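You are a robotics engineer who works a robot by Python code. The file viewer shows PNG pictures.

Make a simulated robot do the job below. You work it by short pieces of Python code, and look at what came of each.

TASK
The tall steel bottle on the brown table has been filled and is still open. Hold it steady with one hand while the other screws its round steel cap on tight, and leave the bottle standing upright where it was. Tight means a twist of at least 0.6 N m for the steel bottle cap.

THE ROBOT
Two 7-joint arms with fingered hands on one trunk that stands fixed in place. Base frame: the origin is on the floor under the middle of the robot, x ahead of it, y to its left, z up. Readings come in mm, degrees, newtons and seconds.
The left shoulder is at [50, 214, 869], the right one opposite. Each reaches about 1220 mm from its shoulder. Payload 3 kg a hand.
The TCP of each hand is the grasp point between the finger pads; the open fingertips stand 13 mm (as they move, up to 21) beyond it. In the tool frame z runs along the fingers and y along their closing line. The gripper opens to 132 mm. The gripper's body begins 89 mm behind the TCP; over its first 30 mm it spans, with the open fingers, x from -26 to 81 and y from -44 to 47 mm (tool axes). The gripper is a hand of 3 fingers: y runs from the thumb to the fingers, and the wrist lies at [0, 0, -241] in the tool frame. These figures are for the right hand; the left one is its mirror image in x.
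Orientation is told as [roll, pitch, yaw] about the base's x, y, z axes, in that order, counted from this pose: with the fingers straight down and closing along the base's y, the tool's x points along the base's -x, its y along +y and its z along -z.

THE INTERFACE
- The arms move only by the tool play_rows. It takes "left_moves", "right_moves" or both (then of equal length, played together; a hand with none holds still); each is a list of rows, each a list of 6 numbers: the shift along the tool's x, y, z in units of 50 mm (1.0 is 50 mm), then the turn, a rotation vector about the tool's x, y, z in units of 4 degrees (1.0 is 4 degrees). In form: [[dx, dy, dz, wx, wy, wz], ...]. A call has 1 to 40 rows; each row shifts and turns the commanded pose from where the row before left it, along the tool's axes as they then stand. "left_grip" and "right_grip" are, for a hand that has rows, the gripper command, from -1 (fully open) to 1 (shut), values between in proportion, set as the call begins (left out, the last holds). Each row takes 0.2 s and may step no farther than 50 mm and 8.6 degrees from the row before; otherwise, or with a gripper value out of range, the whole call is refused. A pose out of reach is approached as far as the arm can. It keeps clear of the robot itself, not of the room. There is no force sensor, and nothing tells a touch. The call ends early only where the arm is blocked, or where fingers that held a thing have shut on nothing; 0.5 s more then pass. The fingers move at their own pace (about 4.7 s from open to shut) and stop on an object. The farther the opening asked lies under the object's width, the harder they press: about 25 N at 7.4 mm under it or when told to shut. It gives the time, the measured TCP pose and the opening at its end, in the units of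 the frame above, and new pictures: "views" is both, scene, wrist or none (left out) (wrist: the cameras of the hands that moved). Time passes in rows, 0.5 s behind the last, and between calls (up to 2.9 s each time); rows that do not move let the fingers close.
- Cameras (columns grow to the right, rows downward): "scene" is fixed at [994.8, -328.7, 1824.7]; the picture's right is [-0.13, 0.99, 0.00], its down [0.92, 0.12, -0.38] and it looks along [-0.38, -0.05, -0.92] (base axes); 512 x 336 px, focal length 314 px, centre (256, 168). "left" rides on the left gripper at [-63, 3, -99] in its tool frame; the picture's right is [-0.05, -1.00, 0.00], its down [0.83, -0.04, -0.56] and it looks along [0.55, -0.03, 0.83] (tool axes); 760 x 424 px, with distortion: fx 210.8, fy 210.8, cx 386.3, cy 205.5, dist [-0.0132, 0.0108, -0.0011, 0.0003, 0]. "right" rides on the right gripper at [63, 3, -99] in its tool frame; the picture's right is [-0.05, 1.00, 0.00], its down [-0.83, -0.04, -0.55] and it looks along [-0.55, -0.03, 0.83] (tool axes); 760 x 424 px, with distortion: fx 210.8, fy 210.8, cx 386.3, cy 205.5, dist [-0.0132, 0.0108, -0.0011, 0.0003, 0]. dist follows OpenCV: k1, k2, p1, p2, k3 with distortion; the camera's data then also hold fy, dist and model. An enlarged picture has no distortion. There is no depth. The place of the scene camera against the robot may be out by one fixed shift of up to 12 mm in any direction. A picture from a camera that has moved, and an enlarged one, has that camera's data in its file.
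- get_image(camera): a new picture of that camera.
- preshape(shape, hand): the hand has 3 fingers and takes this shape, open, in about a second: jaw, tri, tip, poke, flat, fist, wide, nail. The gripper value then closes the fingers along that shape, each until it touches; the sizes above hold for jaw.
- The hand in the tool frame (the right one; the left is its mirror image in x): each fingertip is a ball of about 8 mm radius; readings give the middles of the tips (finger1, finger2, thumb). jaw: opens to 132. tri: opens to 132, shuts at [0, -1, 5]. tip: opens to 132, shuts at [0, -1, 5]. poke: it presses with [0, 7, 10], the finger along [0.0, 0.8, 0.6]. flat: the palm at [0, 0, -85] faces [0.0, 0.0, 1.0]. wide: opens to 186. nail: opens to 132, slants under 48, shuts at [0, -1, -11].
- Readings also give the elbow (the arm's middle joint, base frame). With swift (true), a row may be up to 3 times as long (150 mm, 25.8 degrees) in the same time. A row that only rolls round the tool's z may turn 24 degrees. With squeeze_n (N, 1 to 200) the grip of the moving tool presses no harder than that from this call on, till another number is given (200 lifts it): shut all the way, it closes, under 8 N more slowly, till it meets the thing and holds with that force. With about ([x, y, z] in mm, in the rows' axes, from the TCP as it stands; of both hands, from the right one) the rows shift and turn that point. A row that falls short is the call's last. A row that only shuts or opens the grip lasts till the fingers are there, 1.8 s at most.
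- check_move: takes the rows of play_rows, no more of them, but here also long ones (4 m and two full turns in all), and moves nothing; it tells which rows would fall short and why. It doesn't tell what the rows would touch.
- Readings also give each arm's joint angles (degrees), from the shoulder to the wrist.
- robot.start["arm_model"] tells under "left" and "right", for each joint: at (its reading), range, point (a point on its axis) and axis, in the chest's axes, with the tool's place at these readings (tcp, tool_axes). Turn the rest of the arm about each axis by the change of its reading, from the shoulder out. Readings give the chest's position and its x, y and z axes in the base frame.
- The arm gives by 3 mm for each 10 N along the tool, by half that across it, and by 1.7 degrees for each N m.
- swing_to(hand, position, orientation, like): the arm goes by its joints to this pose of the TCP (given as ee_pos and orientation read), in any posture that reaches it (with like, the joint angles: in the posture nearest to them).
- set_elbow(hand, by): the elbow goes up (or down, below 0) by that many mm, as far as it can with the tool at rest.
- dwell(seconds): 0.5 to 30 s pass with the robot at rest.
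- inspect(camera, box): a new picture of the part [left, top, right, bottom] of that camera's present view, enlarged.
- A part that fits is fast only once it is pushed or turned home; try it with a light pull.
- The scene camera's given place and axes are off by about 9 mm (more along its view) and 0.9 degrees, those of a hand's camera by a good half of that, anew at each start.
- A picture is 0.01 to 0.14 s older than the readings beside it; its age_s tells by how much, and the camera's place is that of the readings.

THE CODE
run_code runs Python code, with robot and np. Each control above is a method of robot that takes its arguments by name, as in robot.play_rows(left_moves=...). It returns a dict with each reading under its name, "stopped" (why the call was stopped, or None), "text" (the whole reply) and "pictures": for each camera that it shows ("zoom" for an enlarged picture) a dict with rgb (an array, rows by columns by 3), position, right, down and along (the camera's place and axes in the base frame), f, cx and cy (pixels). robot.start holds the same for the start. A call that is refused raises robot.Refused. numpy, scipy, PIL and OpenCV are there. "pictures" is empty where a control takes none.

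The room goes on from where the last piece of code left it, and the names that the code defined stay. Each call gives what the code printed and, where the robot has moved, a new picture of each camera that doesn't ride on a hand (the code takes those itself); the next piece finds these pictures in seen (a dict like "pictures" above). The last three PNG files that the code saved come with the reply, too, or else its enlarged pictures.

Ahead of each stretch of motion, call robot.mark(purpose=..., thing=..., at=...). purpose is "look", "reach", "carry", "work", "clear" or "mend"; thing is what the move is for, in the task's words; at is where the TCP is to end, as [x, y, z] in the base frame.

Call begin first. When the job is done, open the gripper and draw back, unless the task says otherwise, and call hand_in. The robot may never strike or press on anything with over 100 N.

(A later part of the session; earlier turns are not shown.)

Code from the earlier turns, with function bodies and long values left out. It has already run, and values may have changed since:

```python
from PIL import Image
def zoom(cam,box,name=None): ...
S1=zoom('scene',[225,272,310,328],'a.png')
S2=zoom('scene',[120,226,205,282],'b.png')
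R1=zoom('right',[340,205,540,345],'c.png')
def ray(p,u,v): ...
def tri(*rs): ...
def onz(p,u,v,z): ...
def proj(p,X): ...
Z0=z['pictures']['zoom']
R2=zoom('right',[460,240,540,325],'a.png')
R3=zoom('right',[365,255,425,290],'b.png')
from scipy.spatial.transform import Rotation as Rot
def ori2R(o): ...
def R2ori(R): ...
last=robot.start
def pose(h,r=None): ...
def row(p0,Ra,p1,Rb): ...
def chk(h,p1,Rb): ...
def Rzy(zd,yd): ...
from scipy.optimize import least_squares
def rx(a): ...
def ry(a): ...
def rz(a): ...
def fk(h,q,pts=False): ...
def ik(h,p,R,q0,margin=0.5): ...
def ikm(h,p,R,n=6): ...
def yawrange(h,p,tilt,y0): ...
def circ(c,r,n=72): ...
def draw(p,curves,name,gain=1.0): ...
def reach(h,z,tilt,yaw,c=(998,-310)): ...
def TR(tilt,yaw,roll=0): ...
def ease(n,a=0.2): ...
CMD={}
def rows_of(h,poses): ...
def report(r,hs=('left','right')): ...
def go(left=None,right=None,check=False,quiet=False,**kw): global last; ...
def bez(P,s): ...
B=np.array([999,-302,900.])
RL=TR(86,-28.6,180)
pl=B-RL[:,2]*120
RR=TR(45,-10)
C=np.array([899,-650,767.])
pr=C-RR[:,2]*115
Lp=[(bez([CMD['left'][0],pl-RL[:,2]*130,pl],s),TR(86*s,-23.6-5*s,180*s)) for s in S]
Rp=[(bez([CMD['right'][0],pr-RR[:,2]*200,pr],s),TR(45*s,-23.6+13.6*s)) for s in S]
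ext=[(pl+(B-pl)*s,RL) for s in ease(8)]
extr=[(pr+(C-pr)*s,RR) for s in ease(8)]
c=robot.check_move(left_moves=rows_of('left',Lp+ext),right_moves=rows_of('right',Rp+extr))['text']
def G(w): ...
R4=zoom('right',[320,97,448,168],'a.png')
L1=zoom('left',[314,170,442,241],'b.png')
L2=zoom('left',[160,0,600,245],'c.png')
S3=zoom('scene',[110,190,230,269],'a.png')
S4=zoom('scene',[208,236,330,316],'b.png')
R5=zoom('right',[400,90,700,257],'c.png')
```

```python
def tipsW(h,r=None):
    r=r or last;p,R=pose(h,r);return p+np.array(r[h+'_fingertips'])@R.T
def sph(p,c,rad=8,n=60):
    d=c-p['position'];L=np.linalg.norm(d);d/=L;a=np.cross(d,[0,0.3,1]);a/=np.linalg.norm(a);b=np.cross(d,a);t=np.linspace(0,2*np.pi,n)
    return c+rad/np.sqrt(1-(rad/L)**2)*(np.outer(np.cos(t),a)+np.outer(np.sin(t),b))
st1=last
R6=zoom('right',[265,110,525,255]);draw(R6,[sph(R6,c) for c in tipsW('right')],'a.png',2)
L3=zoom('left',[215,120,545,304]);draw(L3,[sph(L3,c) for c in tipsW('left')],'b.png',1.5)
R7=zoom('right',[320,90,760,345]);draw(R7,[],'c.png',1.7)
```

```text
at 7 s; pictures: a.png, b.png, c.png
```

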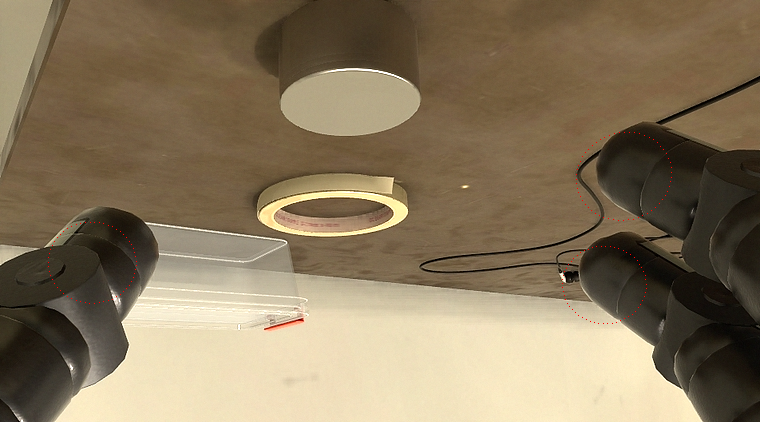

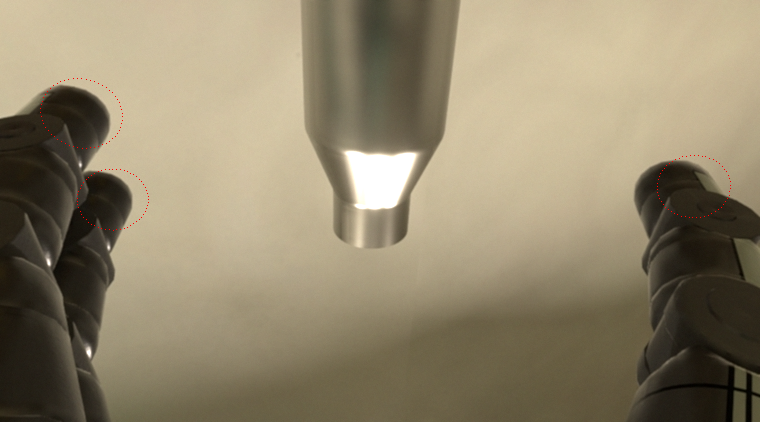

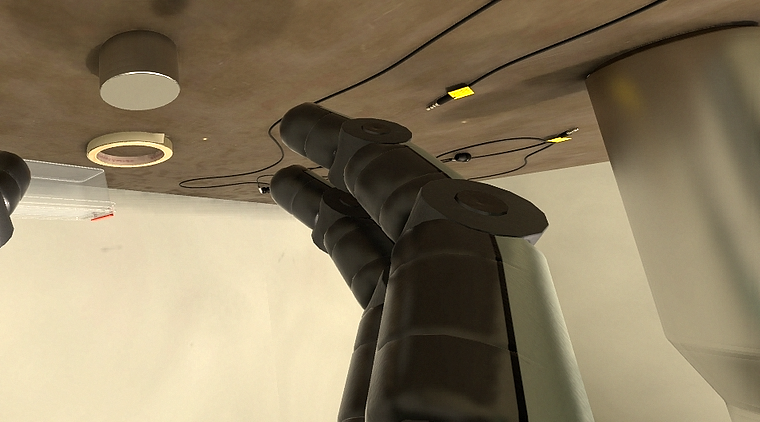

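```python
def cor(p,d):
    M=np.stack([p['right'],p['down'],p['along']],1);M=Rot.from_matrix(M).as_matrix()
    M2=M@Rot.from_rotvec(d[3:],degrees=True).as_matrix()
    q=dict(p);q['position']=p['position']+M@d[:3];q['right'],q['down'],q['along']=M2.T
    return q
PAR={'scene':np.zeros(6),'right':np.zeros(6),'left':np.zeros(6),'zt':np.array([748.]),'cap':np.array([899,-650,25,27.]),
     'bot':np.array([999,-302,34,20,960,990,1010.]),'rs':np.array([8,8.8]),'tag':np.array([1012,-416,752.]),'dot':np.array([1073,-619.]),'jack':np.array([1050,-420,750.]),'ear':np.array([1150,-430,755.]),'dot2':np.array([1090,-340.]),
     'n_r0':np.zeros(6),'n_r1':np.zeros(6),'n_l1':np.zeros(6)}
for p in (S1,S2,S3,S4,Z0): p['cam']='scene';p['st']=None
for p in (R1,R2,R3): p['cam']='right';p['st']='n_r0'
for p in (R4,R5,R6,R7): p['cam']='right';p['st']='n_r1'
for p in (L1,L2,L3): p['cam']='left';p['st']='n_l1'
def cc(p,P=None):
    P=P or PAR
    return cor(p,P[p['cam']]+(P[p['st']] if p.get('st') else 0))
def rays(p,uv):
    uv=np.array(uv,float).reshape(-1,2)
    d=p['along']+np.outer((uv[:,0]-p['cx'])/p['f'],p['right'])+np.outer((uv[:,1]-p['cy'])/p['f'],p['down'])
    return p['position'],d/np.linalg.norm(d,axis=1)[:,None]
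def r_pt(p,uv,X): return proj(p,X)-np.array(uv)
def r_sph(p,uv,c,rad):
    o,d=rays(p,uv);return (np.linalg.norm(np.cross(c-o,d),axis=1)-rad)/np.linalg.norm(c-o)*p['f']
def r_curve(p,uv,X):
    c=proj(p,X);uv=np.array(uv,float);a=c[:-1];b=c[1:]-a
    t=np.clip(((uv[:,None]-a)*b).sum(-1)/(b*b).sum(-1),0,1);D=uv[:,None]-a-t[...,None]*b
    n=np.linalg.norm(D,axis=-1);i=n.argmin(1);k=np.arange(len(uv))
    return n[k,i]*np.sign(D[k,i,0]*b[i,1]-D[k,i,1]*b[i,0])
def r_cyl(p,uv,c,rad):
    o,d=rays(p,uv);d2=d[:,:2]/np.linalg.norm(d[:,:2],axis=1)[:,None];v=np.array(c[:2])-o[:2]
    return (np.abs(d2[:,0]*v[1]-d2[:,1]*v[0])-rad)/np.linalg.norm(v)*p['f']
TRt=tipsW('right',st1);TLt=tipsW('left',st1)
capT=lambda P:circ([P['cap'][0],P['cap'][1],P['zt'][0]+P['cap'][3]-0.3],P['cap'][2]-0.3,120)
capB=lambda P:circ([P['cap'][0],P['cap'][1],P['zt'][0]],P['cap'][2],120)
bc=lambda P,ri,zi:circ([P['bot'][0],P['bot'][1],P['bot'][zi] if zi else P['zt'][0]],P['bot'][ri],120)
OBS=[
 ('Rthumb',R6,lambda p,P:r_sph(p,[(159,248),(150,226),(130,212),(105,207),(153,275)],TRt[2],P['rs'][1]),3),
 ('Rf1',R6,lambda p,P:r_sph(p,[(597,170),(605,143),(622,127),(640,122),(603,193)],TRt[0],P['rs'][0]),3),
 ('Rf2',R6,lambda p,P:r_sph(p,[(579,270),(587,247),(603,235),(622,231),(585,295)],TRt[1],P['rs'][0]),3),
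 ('Lf1',L3,lambda p,P:r_sph(p,[(109,118),(100,97),(70,85),(104,140)],TLt[0],P['rs'][0]),2.5),
 ('Lf2',L3,lambda p,P:r_sph(p,[(132,198),(122,178),(100,171)],TLt[1],P['rs'][0]),2.5),
 ('Lth',L3,lambda p,P:r_sph(p,[(634,195),(643,171),(668,160)],TLt[2],P['rs'][1]),2.5),
 ('S rth',S3,lambda p,P:r_pt(p,(170,129),TRt[2]),2),('S rf2',S3,lambda p,P:r_pt(p,(289,180),TRt[1]),2),
 ('S lf',S4,lambda p,P:r_pt(p,(244,52),TLt[1]),1.5),('S lth',S4,lambda p,P:r_pt(p,(430,187),TLt[2]),1.5),
 ('capT R4',R4,lambda p,P:r_curve(p,[(242,292),(528,283),(378,354),(392,217),(300,232),(480,232),(290,339),(470,337)],capT(P)),1.5),
 ('capB R4',R4,lambda p,P:r_curve(p,[(385,66),(300,82),(470,82)],capB(P)),1.5),
 ('capS R4',R4,lambda p,P:r_cyl(p,[(239,200),(240,280),(522,160),(528,270)],P['cap'],P['cap'][2]),1.5),
 ('capT R3',R3,lambda p,P:r_curve(p,[(285,240),(438,240),(361,290),(361,190)],capT(P)),1.5),
 ('capT S2',S2,lambda p,P:r_curve(p,[(191,167),(280,156),(241,115),(230,207)],capT(P)),1.5),
 ('neck S1',S1,lambda p,P:r_curve(p,[(174,171),(278,171),(226,114),(226,227)],bc(P,3,6)),1),
 ('body S1',S1,lambda p,P:r_curve(p,[(145,171),(305,171),(226,84),(226,259)],bc(P,2,4)),1),
 ('neck L1',L1,lambda p,P:r_curve(p,[(368,349),(300,334),(435,335)],bc(P,3,6)),1.5),
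 ('neckS L1',L1,lambda p,P:r_cyl(p,[(270,215),(270,295),(470,215),(464,298)],P['bot'],P['bot'][3]),1.5),
 ('neckB L1',L1,lambda p,P:r_curve(p,[(372,245)],bc(P,3,5)),2),
 ('sh L1',L1,lambda p,P:r_curve(p,[(380,108)],bc(P,2,4)),2),
 ('bodyS L1',L1,lambda p,P:r_cyl(p,[(195,10),(564,10)],P['bot'],P['bot'][2]),1.5),
 ('bodyS L2',L2,lambda p,P:r_cyl(p,[(316,100),(454,100),(323,295),(429,295)],P['bot'],P['bot'][2]),1),
 ('bodyS R2',R2,lambda p,P:r_cyl(p,[(287,108),(397,337),(378,75),(462,212)],P['bot'],P['bot'][2]),2),
 ('base R2',R2,lambda p,P:r_curve(p,[(335,55),(300,67)],bc(P,2,0)),3),
 ('bodyS R7',R7,lambda p,P:r_cyl(p,[(586,82),(611,163),(665,335)],P['bot'],P['bot'][2]),0.7),
]
for nm,lst in {'tag':[(S4,(74,271)),(R2,(190,147)),(R5,(464,141)),(L2,(627,21))],'jack':[(S4,(60,320)),(R2,(194,173)),(R5,(413,166))],
               'ear':[(R2,(208,265)),(R5,(466,241)),(L2,(535,44))],'dot':[(Z0,(208.5,293)),(R1,(313.5,258.5)),(R5,(72.5,212.5))],'dot2':[(R2,(289,189)),(R5,(469,186))]}.items():
    for p_,uv in lst:
        OBS.append((nm,p_,(lambda nm,uv:lambda p,P:r_pt(p,uv,P[nm] if len(P[nm])==3 else np.r_[P[nm],P['zt']]))(nm,uv),1.5 if nm=='ear' else 1))
def solve(verbose=True):
    keys=list(PAR);sz=np.cumsum([0]+[len(PAR[k]) for k in keys])
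    un=lambda x:{k:x[sz[i]:sz[i+1]] for i,k in enumerate(keys)}
    def f(x):
        P=un(x);out=[np.ravel(fn(cc(p,P),P))/s for nm,p,fn,s in OBS]
        out+=[P['scene']/[9,9,14,.7,.7,.7],P['left']/[4,4,5,.4,.4,.4],P['right']/[4,4,5,.4,.4,.4]]
        out+=[P[k]/[.4,.4,.4,.08,.08,.08] for k in keys if k.startswith('n_')]
        return np.concatenate(out)
    s=least_squares(f,np.concatenate([PAR[k] for k in keys]),loss='soft_l1',f_scale=2,x_scale='jac')
    PAR.update(un(s.x));sd=un(np.sqrt(np.diag(np.linalg.pinv(s.jac.T@s.jac))))
    for k in keys: print(k,PAR[k].round(2),'+-',sd[k].round(2))
    if verbose:
        for nm,p,fn,s_ in OBS: print(nm,np.ravel(fn(cc(p),PAR)).round(1),end='; ')
np.set_printoptions(suppress=True)
solve()
```

```text
scene [  6.95 -10.65  -4.29  -0.68  -0.     0.34] +- [3.58 4.4  2.73 0.26 0.21 0.15]
right [-2.12  1.41  1.43 -0.21 -0.41  0.2 ] +- [0.71 0.67 1.16 0.11 0.11 0.13]
left [ 27.22   8.79 -10.25   5.3   -4.89  -3.09] +- [3.07 1.58 1.36 0.52 0.71 0.4 ]
zt [749.3] +- [0.79]
cap [ 901.25 -656.15   24.53   25.81] +- [0.99 0.62 0.16 0.27]
bot [ 998.71 -306.82   35.88   21.28  929.68  984.58  987.12] +- [0.72 0.69 0.22 0.16 0.94 1.68 1.38]
rs [8.14 9.84] +- [0.4  0.58]
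tag [1017.97 -417.75  754.31] +- [1.14 0.71 1.07]
dot [1075.49 -623.25] +- [1.71 0.9 ]
jack [1051.85 -423.84  751.87] +- [1.14 0.7  1.04]
ear [1232.18 -297.56  757.74] +- [5.07 2.97 2.55]
dot2 [1111.18 -360.96] +- [1.55 0.98]
n_r0 [-0.05  0.05 -0.03 -0.03  0.03 -0.01] +- [0.4  0.4  0.4  0.07 0.07 0.07]
n_r1 [ 0.03 -0.04  0.04  0.02 -0.04  0.02] +- [0.39 0.39 0.39 0.07 0.08 0.07]
n_l1 [ 0.08  0.06 -0.05  0.03 -0.03 -0.03] +- [0.4  0.4  0.4  0.08 0.08 0.08]
Rthumb [ 0.7  0.6 -1.9 -3.3 -0.8]; Rf1 [-2.  -2.6 -2.3 -3.4  0.7]; Rf2 [0.4 2.8 3.4 3.3 0.1]; Lf1 [-1.5  0.8  2.7  0.9]; Lf2 [ 0.8 -0.8 -2.1]; Lth [-15.2   6.6  25. ]; S rth [ 0.1 -0.7]; S rf2 [0.9 0.2]; S lf [0.3 0.6]; S lth [1.1 1.8]; capT R4 [ 0.2 -0.1 -1.1 -0.4 -1.4  0.4 -0.1 -0.3]; capB R4 [ 0.2 -0.2 -0.3]; capS R4 [-0.7 -0.3 -0.  -1.3]; capT R3 [ 0.1 -0.5 -0.9 -0.5]; capT S2 [ 0.4 -0.2 -0.4 -0.3]; neck S1 [-0.9 -0.2 -1.3  0. ]; body S1 [ 2.   0.3  2.5 -1.4]; neck L1 [ 0.7  0.5 -1.6]; neckS L1 [ 0.1 -0.7 -1.2 -0.3]; neckB L1 [-0.]; sh L1 [0.]; bodyS L1 [1.  0.9]; bodyS L2 [ 3.   2.7  0.1 -0.6]; bodyS R2 [-3.9 -4.6 -1.6  0.9]; base R2 [4.5 4.9]; bodyS R7 [-0.1 -0.  -0.2]; tag [0.5 1.4]; tag [0.9 1.4]; tag [0.2 1.5]; tag [-354.3   -4.5]; jack [-0.5  0.1]; jack [ 0.2 -0. ]; jack [ 0.2 -0.1]; ear [191.5  -7.6]; ear [-2.6 -2.9]; ear [-2.2 43.2]; dot [0.6 0.1]; dot [0.3 0.3]; dot [-0.4 -0.3]; dot2 [-0.4  0.8]; dot2 [0.4 0. ];
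at 7 s; pictures: none, as the robot has not moved
```

```python
OBS=[o for o in OBS if o[0]!='ear' and not (o[0]=='tag' and o[1] is L2)]
del PAR['ear'];PAR['left']=np.zeros(6);PAR['bot']=np.array([999,-306,35,21,960,990,1010.])
PAR['tag2']=onz(L2,627,21,754)
for p_,uv in [(L2,(627,21)),(R5,(614,213))]:
    OBS.append(('tag2',p_,(lambda uv:lambda p,P:r_pt(p,uv,P['tag2']))(uv),1))
solve()
```

```text
scene [10.14 -0.6  -8.83 -0.03 -0.14  0.37] +- [3.35 3.91 2.68 0.23 0.19 0.15]
right [-2.85  1.6   0.23 -0.17 -0.34  0.22] +- [0.66 0.65 1.07 0.11 0.1  0.12]
left [ 3.2  -0.72 -0.87  0.5   0.29 -0.44] +- [1.21 0.89 0.96 0.28 0.31 0.21]
zt [749.53] +- [0.73]
cap [ 900.2  -656.24   24.55   25.83] +- [0.93 0.54 0.16 0.26]
bot [ 999.84 -305.69   34.42   20.94  971.39 1000.08  999.64] +- [0.66 0.57 0.18 0.14 1.06 1.18 0.97]
rs [8.17 9.21] +- [0.36 0.45]
tag [1015.88 -417.79  754.05] +- [1.01 0.62 0.9 ]
dot [1074.34 -622.99] +- [1.66 0.84]
jack [1050.62 -423.43  752.21] +- [1.08 0.64 0.96]
dot2 [1109.73 -360.54] +- [1.45 0.9 ]
n_r0 [-0.05  0.02 -0.01 -0.01 -0.02 -0.  ] +- [0.4  0.39 0.39 0.07 0.07 0.07]
n_r1 [ 0.02 -0.    0.01  0.    0.    0.01] +- [0.39 0.39 0.39 0.07 0.07 0.07]
n_l1 [ 0.03 -0.01 -0.01  0.02  0.01 -0.02] +- [0.4  0.4  0.4  0.08 0.08 0.08]
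tag2 [1200.32 -212.93  755.64] +- [2.49 1.71 1.47]
Rthumb [-0.3  0.1 -0.9 -0.3 -1. ]; Rf1 [-2.2 -2.6 -2.  -2.8  0.4]; Rf2 [0.2 2.3 2.8 2.8 0.4]; Lf1 [-0.1  0.8 -1.4  0.9]; Lf2 [-1.7  1.3  1.5]; Lth [0.3 1.6 0.5]; S rth [0.6 0.3]; S rf2 [0.7 0.8]; S lf [-1.2 -0.2]; S lth [-0.6  0.9]; capT R4 [ 0.2 -0.1 -1.1 -0.3 -1.4  0.6 -0.  -0.3]; capB R4 [ 0.2 -0.2 -0.3]; capS R4 [-0.7 -0.3  0.1 -1.3]; capT R3 [ 0.2 -0.4 -0.5 -0.7]; capT S2 [ 0.1 -0.  -0.5 -0.5]; neck S1 [-0.8 -0.4 -0.9 -0.6]; body S1 [1.4 1.9 1.5 0.8]; neck L1 [-0.3  0.9 -0.7]; neckS L1 [-0.8 -0.7 -1.5  0.1]; neckB L1 [0.]; sh L1 [-0.4]; bodyS L1 [1.4 2.5]; bodyS L2 [ 0.9  1.4  0.2 -0.1]; bodyS R2 [-0.2 -0.7 -0.5  1.7]; base R2 [1.9 1.5]; bodyS R7 [0.  0.1 0. ]; tag [ 0.1 -0.2]; tag [ 0.2 -0. ]; tag [-0.2  0. ]; jack [-0.7 -0.1]; jack [ 0.6 -0.3]; jack [0. 0.]; dot [0.5 0. ]; dot [0.5 0.3]; dot [-0.4 -0.3]; dot2 [-0.1  0.2]; dot2 [ 0.1 -0.1]; tag2 [-0.  -0.3]; tag2 [0.  0.4];
at 7 s; pictures: none, as the robot has not moved
```

```python
PAR['bot'][4]=940;PAR['bot'][5]=972
solve()
p=cc(L1);draw(p,[bc(PAR,2,4),bc(PAR,3,5),bc(PAR,3,6)],'a.png')
Bxy=PAR['bot'][:2].copy()
for zz in (880,900,910):
    for tilt in (84,87,90): print(zz,tilt,reach('left',zz,tilt,-28.7,Bxy))
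```

```text
scene [13.77  3.86 -6.44  0.17 -0.35  0.45] +- [3.19 3.5  2.59 0.21 0.19 0.14]
right [-2.69  1.85 -0.28 -0.14 -0.39  0.23] +- [0.65 0.64 1.05 0.11 0.1  0.12]
left [ 3.23 -0.74 -1.87  0.36  0.35 -0.43] +- [1.2  0.86 0.94 0.27 0.3  0.2 ]
zt [749.66] +- [0.72]
cap [ 899.84 -656.31   24.56   25.85] +- [0.91 0.54 0.16 0.26]
bot [ 999.99 -305.43   34.89   20.97  940.44  975.86 1000.51] +- [0.64 0.54 0.16 0.13 0.71 0.89 0.94]
rs [7.99 8.93] +- [0.35 0.43]
tag [1015.29 -418.14  754.37] +- [0.96 0.61 0.89]
dot [1073.71 -623.18] +- [1.63 0.83]
jack [1049.92 -423.81  752.54] +- [1.03 0.63 0.95]
dot2 [1109.49 -360.82] +- [1.44 0.9 ]
n_r0 [-0.01  0.01 -0.01 -0.01  0.   -0.  ] +- [0.39 0.39 0.39 0.07 0.07 0.07]
n_r1 [-0.01  0.01  0.01  0.   -0.02  0.01] +- [0.39 0.39 0.39 0.07 0.07 0.07]
n_l1 [ 0.03 -0.01 -0.01  0.01  0.01 -0.02] +- [0.4  0.4  0.4  0.08 0.08 0.08]
tag2 [1201.61 -212.3   755.47] +- [2.47 1.67 1.44]
Rthumb [ 0.   0.3 -0.6  0.5 -0.1]; Rf1 [-2.  -2.6 -2.  -2.5  1.1]; Rf2 [0.4 2.1 2.6 2.8 1.3]; Lf1 [-0.6  0.4 -1.1  0.9]; Lf2 [-2.2  0.7  1.3]; Lth [-0.8  0.4  0.3]; S rth [0.4 0.2]; S rf2 [0.4 0.6]; S lf [-1.  -0.8]; S lth [0.6 0.8]; capT R4 [ 0.1 -0.2 -1.  -0.3 -1.4  0.6  0.  -0.3]; capB R4 [ 0.2 -0.2 -0.3]; capS R4 [-0.7 -0.2  0.1 -1.2]; capT R3 [ 0.  -0.2 -0.5 -0.6]; capT S2 [ 0.3 -0.1 -0.2 -0.6]; neck S1 [-0.5  0.1 -0.6 -0.1]; body S1 [ 0.4  0.2 -0.1 -0.7]; neck L1 [-0.3  1.  -0.6]; neckS L1 [-0.3 -0.3 -1.1  0.5]; neckB L1 [0.]; sh L1 [-0.]; bodyS L1 [-0.1  0.6]; bodyS L2 [ 0.5  0.7 -0.3 -0.7]; bodyS R2 [-0.4 -0.9 -1.7  0.6]; base R2 [2.1 1.4]; bodyS R7 [-0.3 -0.1 -0.2]; tag [ 0.2 -0. ]; tag [-0.   0.1]; tag [-0.1 -0. ]; jack [-0.7  0.1]; jack [ 0.3 -0.3]; jack [0.2 0. ]; dot [0.4 0.1]; dot [0.4 0.2]; dot [-0.4 -0.4]; dot2 [-0.1  0.4]; dot2 [ 0.1 -0.2]; tag2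 [-0.  -0.3]; tag2 [0.  0.5]; 880 84 (3, [-29, 34, 0, 0, -1, -2, 91])
880 87 (3, [-29, 35, 0, -1, -1, -3, 91])
880 90 (0, [-29, 34, 0, 0, -1, -5, 91])
900 84 (6, [-29, 34, 0, -1, -1, -1, 91])
900 87 (6, [-29, 34, 0, -1, -1, -2, 91])
900 90 (3, [-29, 34, 0, 0, -1, -4, 91])
910 84 (6, [-29, 33, 0, 0, -1, -1, 91])
910 87 (6, [-29, 33, 0, 0, -1, -2, 91])
910 90 (6, [-29, 35, 0, -1, -1, -3, 91])
at 7 s; pictures: a.png
```

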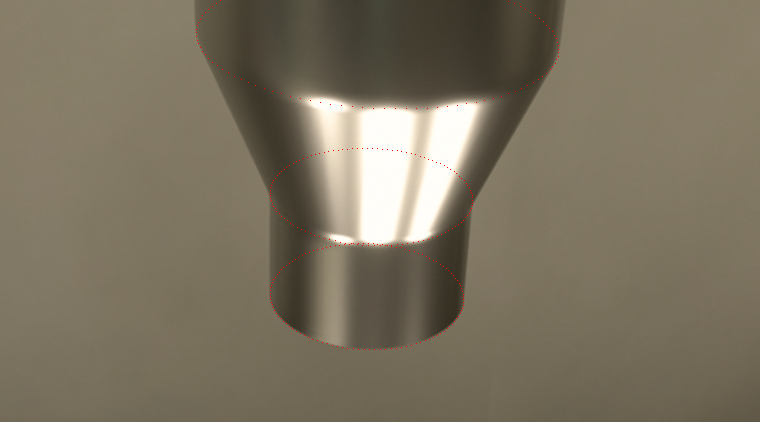

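```python
PIN=np.array([0,-0.8,5.0])
RL2=TR(88,-28.7,180)
pL=np.r_[Bxy,903]-RL2@np.array([0,-0.8,2.5])
capc=np.r_[PAR['cap'][:2],767.8]
pR=capc-RR@PIN
S=ease(10,0.35)
Lp=[(pl+(pL-pl)*s,TR(86+2*s,-28.6-.1*s,180)) for s in S]
Rp=[(bez([pr,pR-RR[:,2]*45,pR],s),RR) for s in S]
c=robot.check_move(left_moves=rows_of('left',Lp),right_moves=rows_of('right',Rp))['text'];print(c)
if c.startswith('every'):
    robot.mark(purpose='reach',thing='steel bottle cap (right hand) and steel bottle (left hand)',at=[float(x) for x in pR])
    r=go(Lp,Rp,right_grip=G(68),left_grip=G(94),views='both')
    for k in ('left','right'): Image.fromarray(r['pictures'][k]['rgb']).save(k+'.png')
    S5=zoom('scene',[130,220,300,332],'a.png')
```

```text
every row is in reach
left fingertips at the last pose, as now bent (base frame): [[966.0, -372.0, 891.0], [966.0, -372.0, 915.0], [1037.0, -241.0, 903.0]]
right fingertips at the last pose, as now bent (base frame): [[901.0, -605.0, 758.0], [917.0, -608.0, 775.0], [890.0, -707.0, 768.0]]
left pos [ 997.3 -304.   903.2] ori [-3.1, 88.0, 148.2] err [-0.1  0.9  0.1] rot err [ 0.09 -0.05 -0.  ] w 90.5 tips [[-11.8, 54.7, 4.8], [11.9, 54.0, 4.9], [-0.8, -56.4, 3.6]] q [-17.0, 32.7, -8.0, 2.0, 17.8, -4.8, -109.5]
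right pos [ 896.  -656.2  771.5] ori [0.1, -44.9, -10.3] err [-0.5 -1.3  0.2] rot err [ 0.09  0.09 -0.23] w 67.5 tips [[12.7, 42.2, 5.1], [-11.7, 42.4, 5.1], [0.1, -42.8, 3.3]] q [4.1, 29.4, 19.9, 3.3, 33.1, 14.6, -141.1]
t 9.5 stopped None
at 10 s; pictures: scene, left.png, right.png, a.png
```

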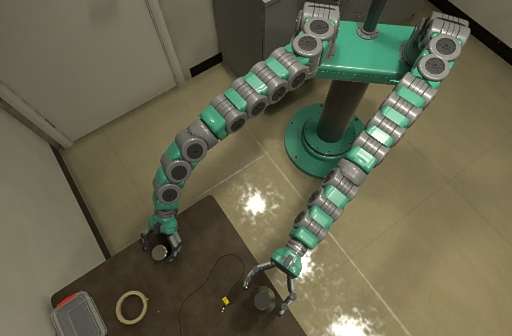

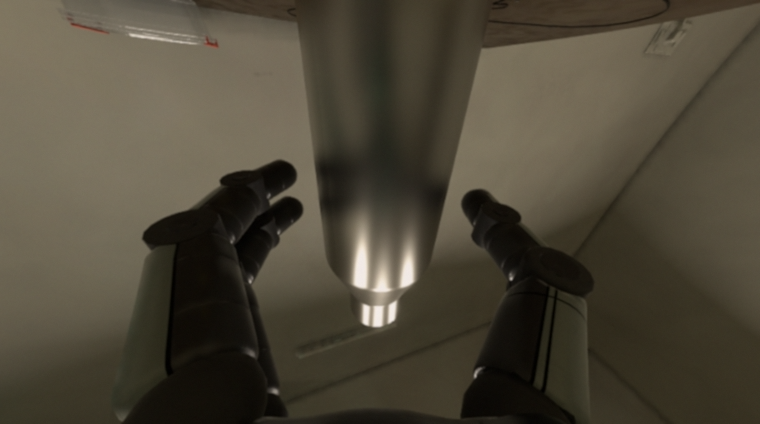

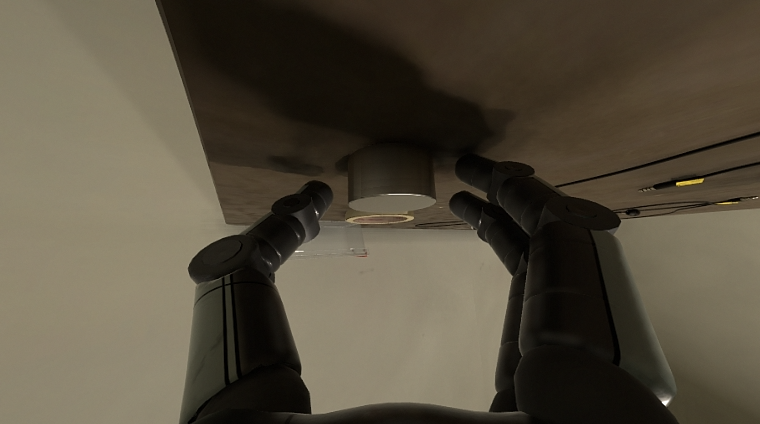

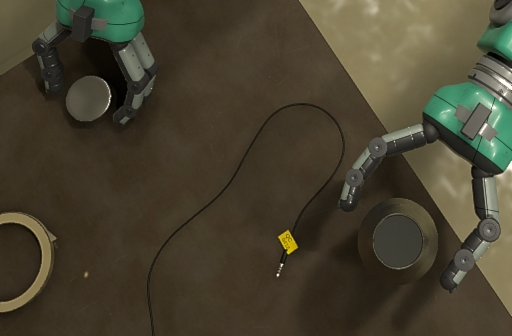

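```python
def zm(cam,box,st=None):
    p=zoom(cam,box);p['cam']=cam;p['st']=st
    if st and st not in PAR: PAR[st]=np.zeros(6)
    return p
st2=last
R8=zm('right',[290,125,500,242],'n_r2');p=cc(R8);draw(p,[sph(p,c,r_) for c,r_ in zip(tipsW('right'),(8,8,8.9))]+[capT(PAR),capB(PAR)],'a.png',2.2)
L4=zm('left',[220,150,560,340],'n_l2');p=cc(L4);draw(p,[sph(p,c,r_) for c,r_ in zip(tipsW('left'),(8,8,8.9))]+[bc(PAR,2,4),bc(PAR,3,5),bc(PAR,3,6)],'b.png',1.5)
S6=zm('scene',[222,272,307,328]);p=cc(S6);draw(p,[sph(p,c,r_) for c,r_ in zip(tipsW('left'),(8,8,8.9))]+[bc(PAR,2,4),bc(PAR,3,6)],'c.png',1.5)
```

```text
at 10 s; pictures: a.png, b.png, c.png
```

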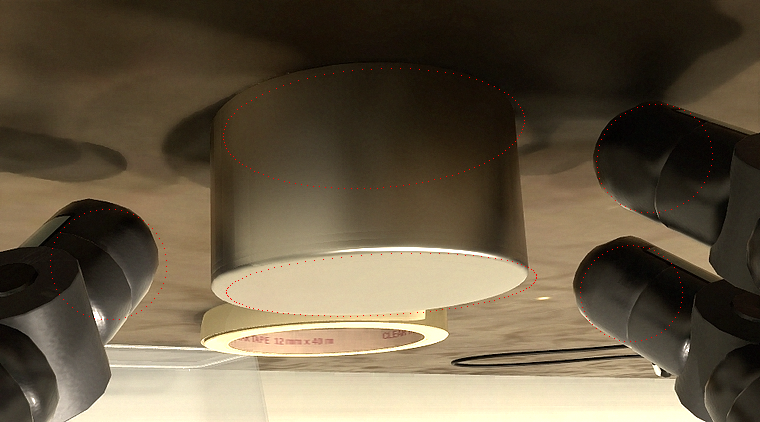

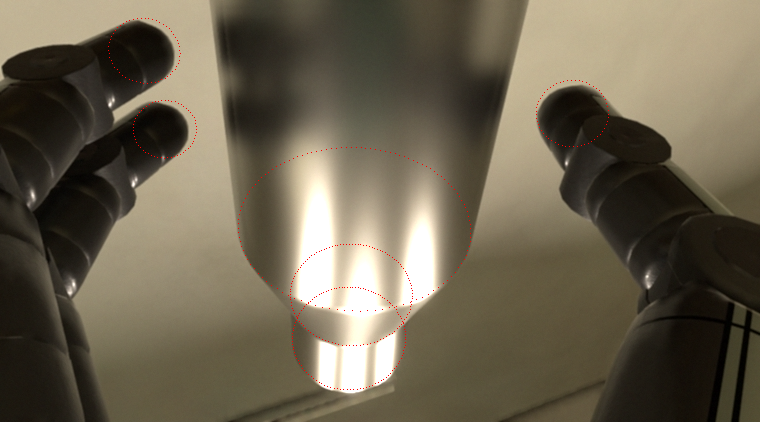

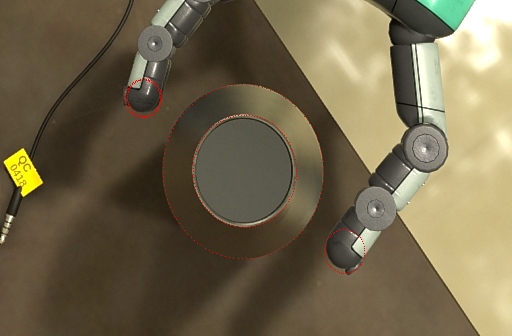

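```python
robot.mark(purpose='reach',thing='steel bottle cap (right hand) and steel bottle (left hand)',at=[float(x) for x in pR])
pR2=pR-RR[:,1]*1.0
r=go([CMD['left']]*5,[(pR2,RR)]*5,right_grip=1,left_grip=1)
R9=zm('right',[290,125,500,242],'n_r3');p=cc(R9);draw(p,[sph(p,c,r_) for c,r_ in zip(tipsW('right'),(8,8,8.9))]+[capT(PAR),capB(PAR)],'a.png',2.2)
L5=zm('left',[220,150,560,340],'n_l3');p=cc(L5);draw(p,[sph(p,c,r_) for c,r_ in zip(tipsW('left'),(8,8,8.9))]+[bc(PAR,2,4),bc(PAR,3,5),bc(PAR,3,6)],'b.png',1.5)
S7=zm('scene',[222,272,307,328]);p=cc(S7);draw(p,[sph(p,c,r_) for c,r_ in zip(tipsW('left'),(8,8,8.9))]+[bc(PAR,2,4),bc(PAR,3,6)],'c.png',1.5)
st3=last
```

```text
left pos [ 995.5 -304.8  903.3] ori [-3.4, 88.0, 148.0] err [-1.9  0.1  0.2] rot err [ 0.1  -0.06  0.1 ] w 65.2 tips [[-12.0, 38.8, 4.9], [12.3, 39.0, 5.5], [-0.4, -43.3, 3.5]] q [-17.3, 32.7, -7.9, 1.9, 17.8, -4.8, -109.5]
right pos [ 896.1 -656.5  771.6] ori [0.2, -45.0, -10.5] err [-0.2 -0.6  0.3] rot err [ 0.14 -0.03 -0.36] w 46.1 tips [[11.8, 33.5, 4.6], [-11.9, 30.9, 6.4], [-0.2, -32.2, 4.3]] q [4.2, 29.4, 19.8, 3.2, 33.2, 14.7, -141.1]
t 11.0 stopped None
at 11 s; pictures: scene, a.png, b.png, c.png
```

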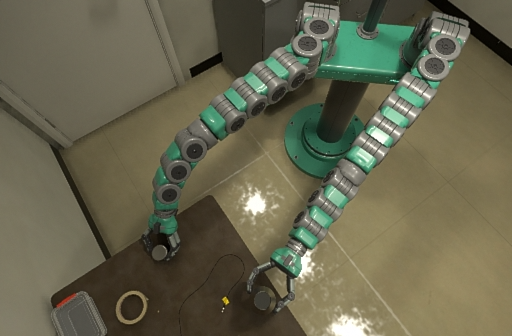

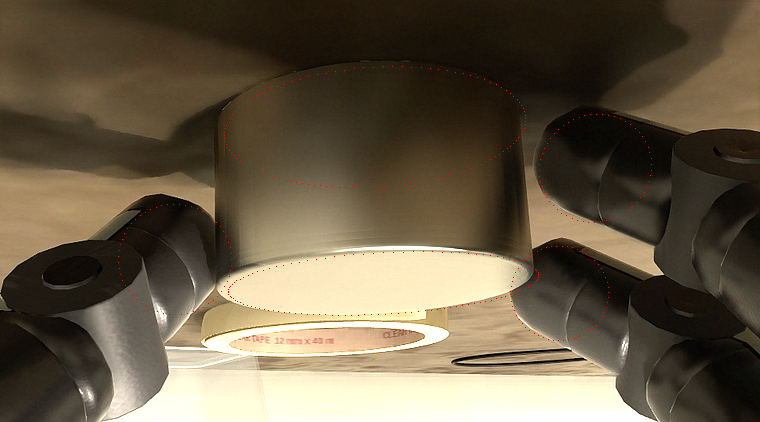

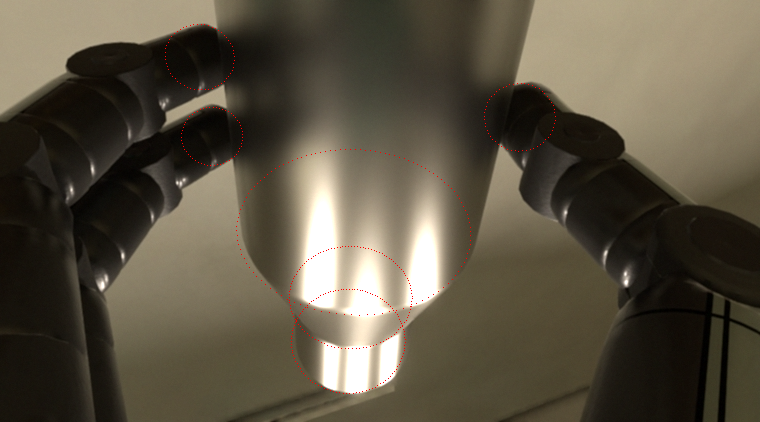

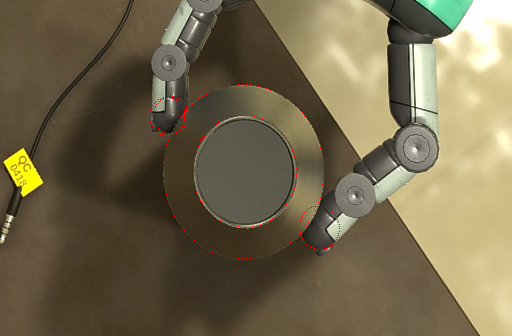

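```python
pR_,RR_=CMD['right']
c0=pR_+RR_@PIN
Y0=18
c3=np.r_[Bxy+[0.4,0.3],1000.5+18+11]
S=ease(22,0.3)
Rp=[]
for s in S:
    c=bez([c0,c0+[0,0,190],c3+[-55,-190,25],c3],s);R=TR(45,-10+(Y0+10)*s);Rp.append((c-R@PIN,R))
print([(int(np.linalg.norm(p[:2]-Bxy)),int(p[2]-21.5)) for p,R in Rp])
c=robot.check_move(right_moves=rows_of('right',Rp))['text'];print(c)
if c.startswith('every'):
    robot.mark(purpose='carry',thing='steel bottle cap',at=[float(x) for x in Rp[-1][0]])
    r=go(None,Rp,views='wrist');st4=last
    R10=zm('right',[260,70,530,220+20],'n_r4');p=cc(R10);draw(p,[bc(PAR,3,5),bc(PAR,3,6)],'a.png',1.6)
    L6=zm('left',[300,280,460,369],'n_l3');p=cc(L6);draw(p,[bc(PAR,3,5),bc(PAR,3,6)],'b.png',1.5)
    S8=zm('scene',[222,272,307,328]);p=cc(S8);draw(p,[bc(PAR,2,4),bc(PAR,3,6)],'c.png',1.5)
```

```text
[(365, 752), (365, 760), (364, 774), (362, 792), (358, 815), (350, 841), (338, 870), (322, 897), (303, 921), (282, 942), (257, 961), (230, 977), (200, 990), (169, 1001), (136, 1008), (102, 1013), (72, 1015), (46, 1015), (27, 1014), (12, 1012), (4, 1011), (3, 1011)]
every row is in reach
right fingertips at the last pose, as now bent (base frame): [[982.0, -276.0, 1021.0], [1000.0, -272.0, 1037.0], [1010.0, -335.0, 1030.0]]
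left pos [ 995.7 -304.7  903.3] ori [-3.2, 88.1, 148.1] err [-1.7  0.2  0.2] rot err [ 0.04 -0.14 -0.  ] w 61.5 tips [[-12.3, 37.6, 4.9], [11.6, 38.0, 4.2], [0.4, -41.0, 4.5]] q [-17.3, 32.7, -7.9, 1.9, 17.8, -4.7, -109.4]
right pos [ 997.9 -304.4 1033. ] ori [0.1, -44.8, 17.6] err [ 1.1  1.1 -0. ] rot err [ 0.01  0.21 -0.33] w 42.4 tips [[12.5, 27.8, 5.4], [-11.3, 29.0, 5.2], [0.2, -28.9, 3.2]] q [-0.5, 25.1, 8.6, -1.3, 21.0, 24.0, -125.2]
t 15.8 stopped None
at 16 s; pictures: scene, a.png, b.png, c.png
```

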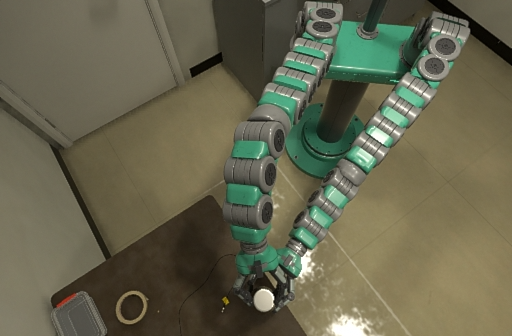

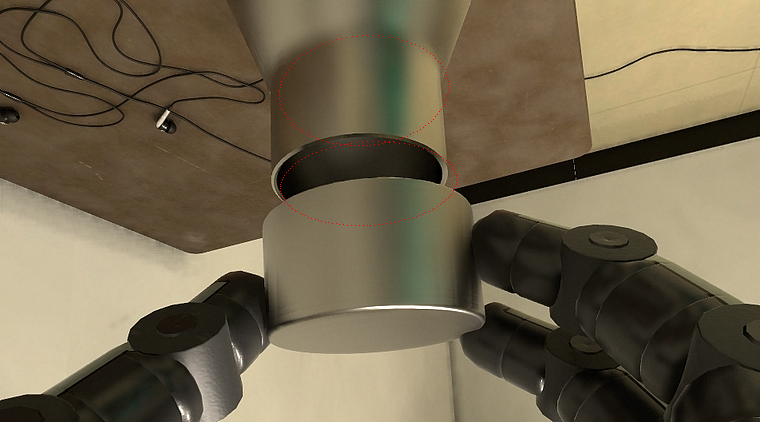

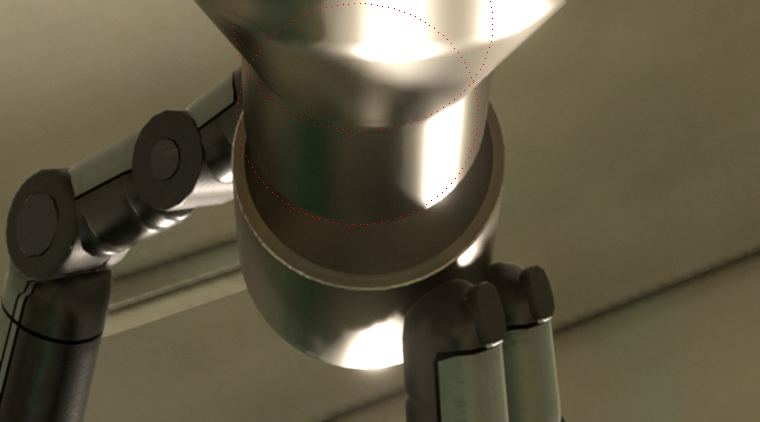

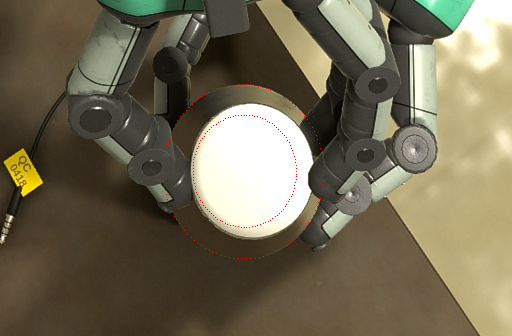

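```python
R11=zm('right',[298,98,488,204],'n_r4');draw(R11,[],'a.png',1.6)
L7=zm('left',[300,275,460,364],'n_l3');draw(L7,[],'b.png',2)
S9=zm('scene',[237,282,292,318]);draw(S9,[],'c.png',1.0)
```

```text
at 16 s; pictures: a.png, b.png, c.png
```

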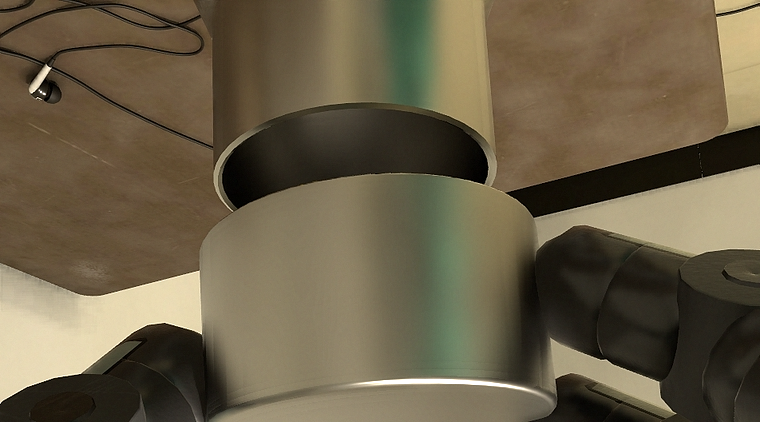

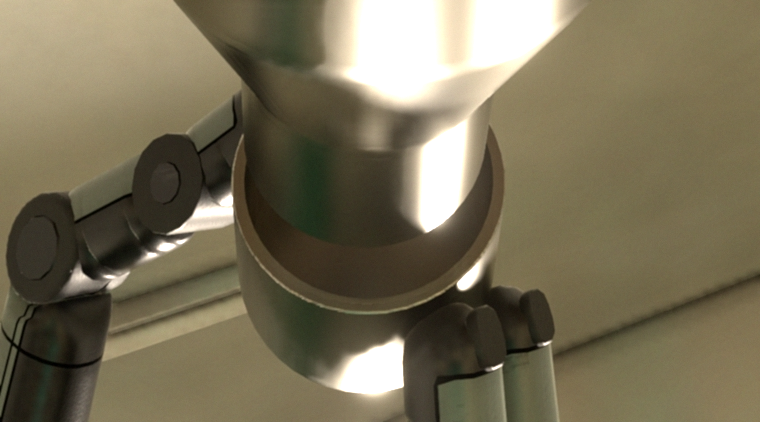

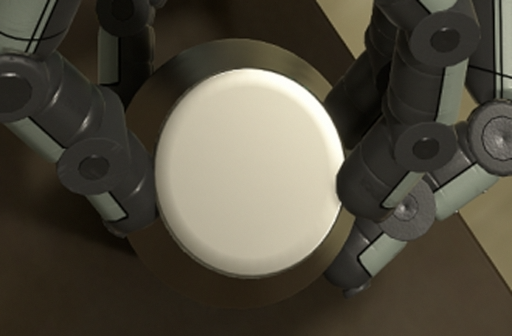

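```python
def capRot(k): return Rot.from_rotvec([k[3],k[4],0],degrees=True).as_matrix()
def capC(k,r,h): return k[:3]+circ([0,0,h],r,120)@capRot(k).T
def r_ax(p,uv,c,a,rad):
    o,d=rays(p,uv);n=np.cross(d,a);n/=np.linalg.norm(n,axis=1)[:,None]
    return (np.abs(n@(c-o))-rad)/np.linalg.norm(c-o)*p['f']
PAR['k4']=np.array([1001,-303,1011,0,0.]);PAR['nk']=PAR['bot'][:2].copy();PAR['rin']=np.array([22.])
nk=lambda P,ri=3,zi=6:circ([P['nk'][0],P['nk'][1],P['bot'][zi]],P['bot'][ri],120)
OBS0=list(OBS)
OBS=OBS0+[
 ('neck R11',R11,lambda p,P:r_curve(p,[(214,178),(497,166),(365,102),(260,125),(450,118),(228,207)],nk(P)),1.5),
 ('neckS R11',R11,lambda p,P:r_cyl(p,[(212,40),(213,150),(486,20),(494,130)],P['nk'],P['bot'][3]),1.5),
 ('cB R11',R11,lambda p,P:r_curve(p,[(390,173),(300,185),(236,210),(490,186),(522,203),(210,232)],capC(P['k4'],P['cap'][2],0)),1.5),
 ('cS R11',R11,lambda p,P:r_ax(p,[(199,262),(202,325),(536,240),(552,355),(556,392)],P['k4'][:3],capRot(P['k4'])[:,2],P['cap'][2]),1.5),
 ('cT R10',R10,lambda p,P:r_curve(p,[(350,353),(300,351),(440,342),(390,307),(320,314),(450,308)],capC(P['k4'],P['cap'][2]-.3,P['cap'][3]-.3)),1.5),
 ('neck L7',L7,lambda p,P:r_curve(p,[(360,247),(300,232),(430,231),(258,190),(470,190)],nk(P)),1.5),
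 ('neckS L7',L7,lambda p,P:r_cyl(p,[(242,100),(490,110)],P['nk'],P['bot'][3]),1.5),
 ('cB L7',L7,lambda p,P:r_curve(p,[(232,185),(505,180),(365,312),(280,284),(450,286)],capC(P['k4'],P['cap'][2],0)),1.5),
 ('cI L7',L7,lambda p,P:r_curve(p,[(245,185),(493,180),(365,298)],capC(P['k4'],P['rin'][0],0)),1.5),
 ('cT L7',L7,lambda p,P:r_curve(p,[(367,393),(290,368),(255,328)],capC(P['k4'],P['cap'][2]-.1,P['cap'][3]-1)),2),
 ('cT S9',S9,lambda p,P:r_curve(p,[(155,172),(345,165),(250,68),(250,276)],capC(P['k4'],P['cap'][2],P['cap'][3]-1)),1.5),
 ('neck S7',S7,lambda p,P:r_curve(p,[(193,172),(297,172),(245,116),(245,228)],nk(P)),1),
 ('cB R8',R8,lambda p,P:r_curve(p,[(380,62),(260,80),(490,84)],capB(P)),2),
 ('cT R8',R8,lambda p,P:r_curve(p,[(340,316),(390,249),(450,305),(260,310)],capT(P)),1.5),
 ('cS R8',R8,lambda p,P:r_cyl(p,[(211,150),(211,280),(517,150),(528,260)],P['cap'],P['cap'][2]),1.5),
]
import inspect as _i
def solve(verbose=True,frm=0):
    keys=list(PAR);sz=np.cumsum([0]+[len(PAR[k]) for k in keys])
    un=lambda x:{k:x[sz[i]:sz[i+1]] for i,k in enumerate(keys)}
    def f(x):
        P=un(x);out=[np.ravel(fn(cc(p,P),P))/s for nm,p,fn,s in OBS]
        out+=[P['scene']/[9,9,14,.7,.7,.7],P['left']/[4,4,5,.4,.4,.4],P['right']/[4,4,5,.4,.4,.4]]
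        out+=[P[k]/[.7,.7,.5,.1,.1,.1] for k in keys if k.startswith('n_')]
        return np.concatenate(out)
    s=least_squares(f,np.concatenate([PAR[k] for k in keys]),loss='soft_l1',f_scale=2,x_scale='jac',max_nfev=30)
    PAR.update(un(s.x));sd=un(np.sqrt(np.diag(np.linalg.pinv(s.jac.T@s.jac))))
    for k in keys: print(k,PAR[k].round(2),'+-',sd[k].round(2))
    for nm,p,fn,s_ in OBS[frm:]: print(nm,np.ravel(fn(cc(p),PAR)).round(1),end='; ')
solve(frm=len(OBS0))
k=PAR['k4'];cv=[capC(k,PAR['cap'][2],0),capC(k,PAR['cap'][2]-.3,PAR['cap'][3]-.3),nk(PAR)]
draw(cc(R10),cv,'a.png',1.6);draw(cc(L7),cv,'b.png',2);draw(cc(S9),cv,'c.png')
```

```text
scene [10.66  4.32 -7.76  0.23 -0.16  0.49] +- [2.6  2.97 2.33 0.18 0.15 0.13]
right [-1.4   2.39  0.76 -0.09 -0.42  0.25] +- [0.62 0.57 0.74 0.11 0.11 0.11]
left [ 2.78 -0.47 -1.36  0.61  0.26 -0.36] +- [0.98 0.79 0.81 0.2  0.27 0.19]
zt [750.04] +- [0.53]
cap [ 899.11 -655.94   24.35   25.82] +- [0.69 0.44 0.1  0.16]
bot [1000.2  -305.98   34.9    20.95  940.1   975.35  999.82] +- [0.57 0.43 0.15 0.09 0.58 0.68 0.58]
rs [8.03 9.25] +- [0.34 0.37]
tag [1015.18 -418.52  754.26] +- [0.88 0.59 0.8 ]
dot [1072.52 -623.12] +- [1.44 0.8 ]
jack [1049.75 -424.2   752.38] +- [0.95 0.62 0.86]
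dot2 [1108.56 -361.74] +- [1.36 0.88]
n_r0 [-0.17  0.1   0.01 -0.03 -0.03  0.03] +- [0.68 0.67 0.49 0.08 0.09 0.08]
n_r1 [-1.01 -0.52 -0.33  0.03 -0.02  0.01] +- [0.56 0.51 0.42 0.09 0.09 0.08]
n_l1 [ 0.36  0.07  0.01  0.01  0.04 -0.05] +- [0.62 0.58 0.47 0.09 0.1  0.1 ]
tag2 [1202.14 -212.51  754.71] +- [2.25 1.42 1.18]
n_r2 [0.69 0.13 0.31 0.02 0.03 0.01] +- [0.55 0.52 0.45 0.1  0.1  0.1 ]
n_l2 [-0.  0. -0.  0.  0.  0.] +- [0.7 0.7 0.5 0.1 0.1 0.1]
n_r3 [0. 0. 0. 0. 0. 0.] +- [0.7 0.7 0.5 0.1 0.1 0.1]
n_l3 [-0.28 -0.09 -0.03  0.02 -0.03  0.02] +- [0.61 0.58 0.47 0.1  0.1  0.1 ]
n_r4 [ 0.33  0.33  0.01 -0.03  0.01 -0.03] +- [0.59 0.59 0.45 0.1  0.1  0.1 ]
k4 [1000.36 -304.36 1011.32   -1.83   -0.9 ] +- [0.62 0.51 0.62 0.37 0.33]
nk [1000.49 -305.71] +- [0.61 0.49]
rin [22.16] +- [0.18]
neck R11 [ 0.5 -0.3 -0.9  0.3  0.7  0.4]; neckS R11 [0.3 0.2 1.  0.1]; cB R11 [ 0.3  0.1 -0.1  0.  -0.5  0.5]; cS R11 [ 0.8  0.4 -0.9  0.2 -0.5]; cT R10 [ 0.3  0.5  0.4  0.6 -1.2  0.7]; neck L7 [-1.   0.7  0.6  0.  -0.5]; neckS L7 [-0.4 -1.1]; cB L7 [-0.2  0.6 -0.5  0.6 -0. ]; cI L7 [-0.6  0.8 -0.1]; cT L7 [ 1.2  0.2 -0. ]; cT S9 [2.4 1.6 0.5 2.7]; neck S7 [-0.5 -0.3  0.5 -0.5]; cB R8 [ 0.5 -2.4 -0.1]; cT R8 [-1.8 -0.6  0.2 -0.6]; cS R8 [-0.4  0.4 -0.4  0.6];
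at 16 s; pictures: a.png, b.png, c.png
```

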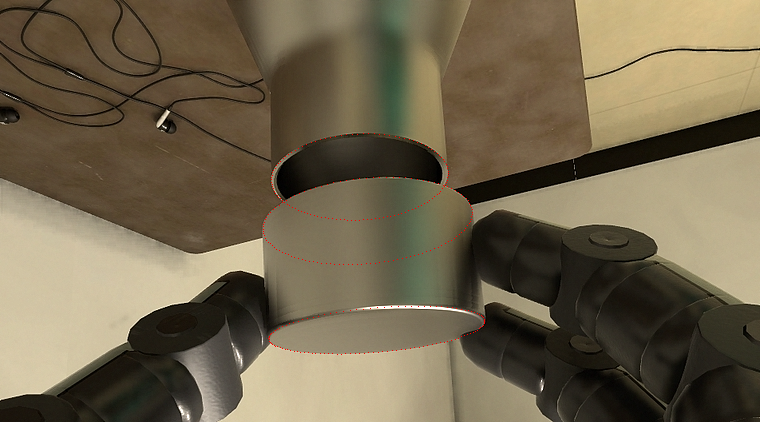

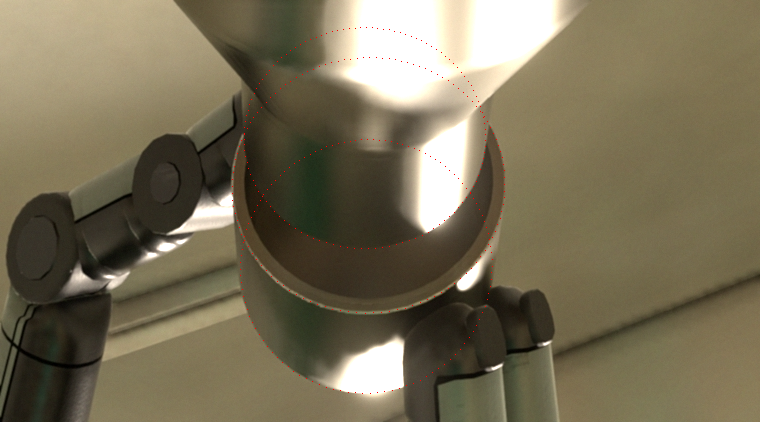

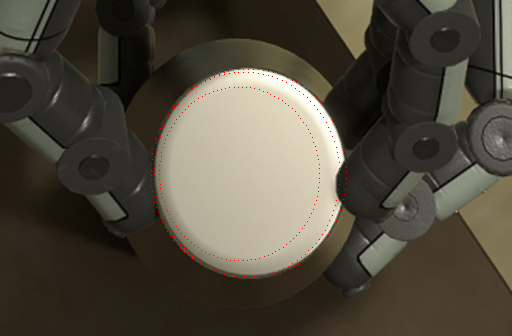

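```python
k=PAR['k4'];pc,Rc=CMD['right']
capT_local=Rc.T@(k[:3]-pc)   # cap bottom centre in the commanded tool frame
AX=PAR['nk'].copy();ZM=PAR['bot'][6]
S=ease(9,0.3);Rp=[]
for s in S:
    u=min(1,s/0.35)
    R=Rot.from_rotvec(-u*np.r_[k[3:5],0],degrees=True).as_matrix()@Rc
    c=np.r_[k[:2]+(AX-k[:2])*u,k[2]+(ZM-13-k[2])*s];Rp.append((c-R@capT_local,R))
robot.mark(purpose='carry',thing='steel bottle cap',at=[float(x) for x in Rp[-1][0]])
r=go(None,Rp)
NS=[4]
def look(kk=None):
    NS[0]+=1
    if kk is None:
        pc,Rc=CMD['right'];kk=np.r_[pc+Rc@capT_local,0,0]
    a=zoom('right',[270,100,520,240]);a['cam']='right';a['st']=None
    b=zoom('left',[300,275,460,364]);b['cam']='left';b['st']='n_l3'
    c=zoom('scene',[222,272,307,328]);c['cam']='scene';c['st']=None
    cv=[capC(kk,PAR['cap'][2],0),capC(kk,PAR['cap'][2]-.3,PAR['cap'][3]-.3),nk(PAR,3,5),nk(PAR,2,4)]
    draw(cc(a),cv,'a.png',1.6);draw(cc(b),cv,'b.png',2);draw(cc(c),cv[1::2],'c.png',1.2)
    return a,b,c
V5=look()
```

```text
left pos [ 995.7 -304.6  903.3] ori [-3.3, 88.1, 148.1] err [-1.7  0.3  0.2] rot err [ 0.05 -0.14  0.1 ] w 61.5 tips [[-12.3, 37.6, 4.9], [11.6, 38.0, 4.2], [0.4, -41.0, 4.5]] q [-17.3, 32.7, -7.9, 1.9, 17.7, -4.8, -109.4]
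right pos [ 998.5 -307.6 1008.4] ori [3.0, -44.7, 15.7] err [ 1.2 -0.1 -0.1] rot err [ 0.11  0.01 -0.18] w 42.4 tips [[12.5, 27.8, 5.4], [-11.3, 29.0, 5.2], [0.2, -28.9, 3.2]] q [-0.8, 25.5, 9.4, -0.9, 23.4, 23.6, -126.6]
t 18.0 stopped None
at 18 s; pictures: scene, a.png, b.png, c.png
```

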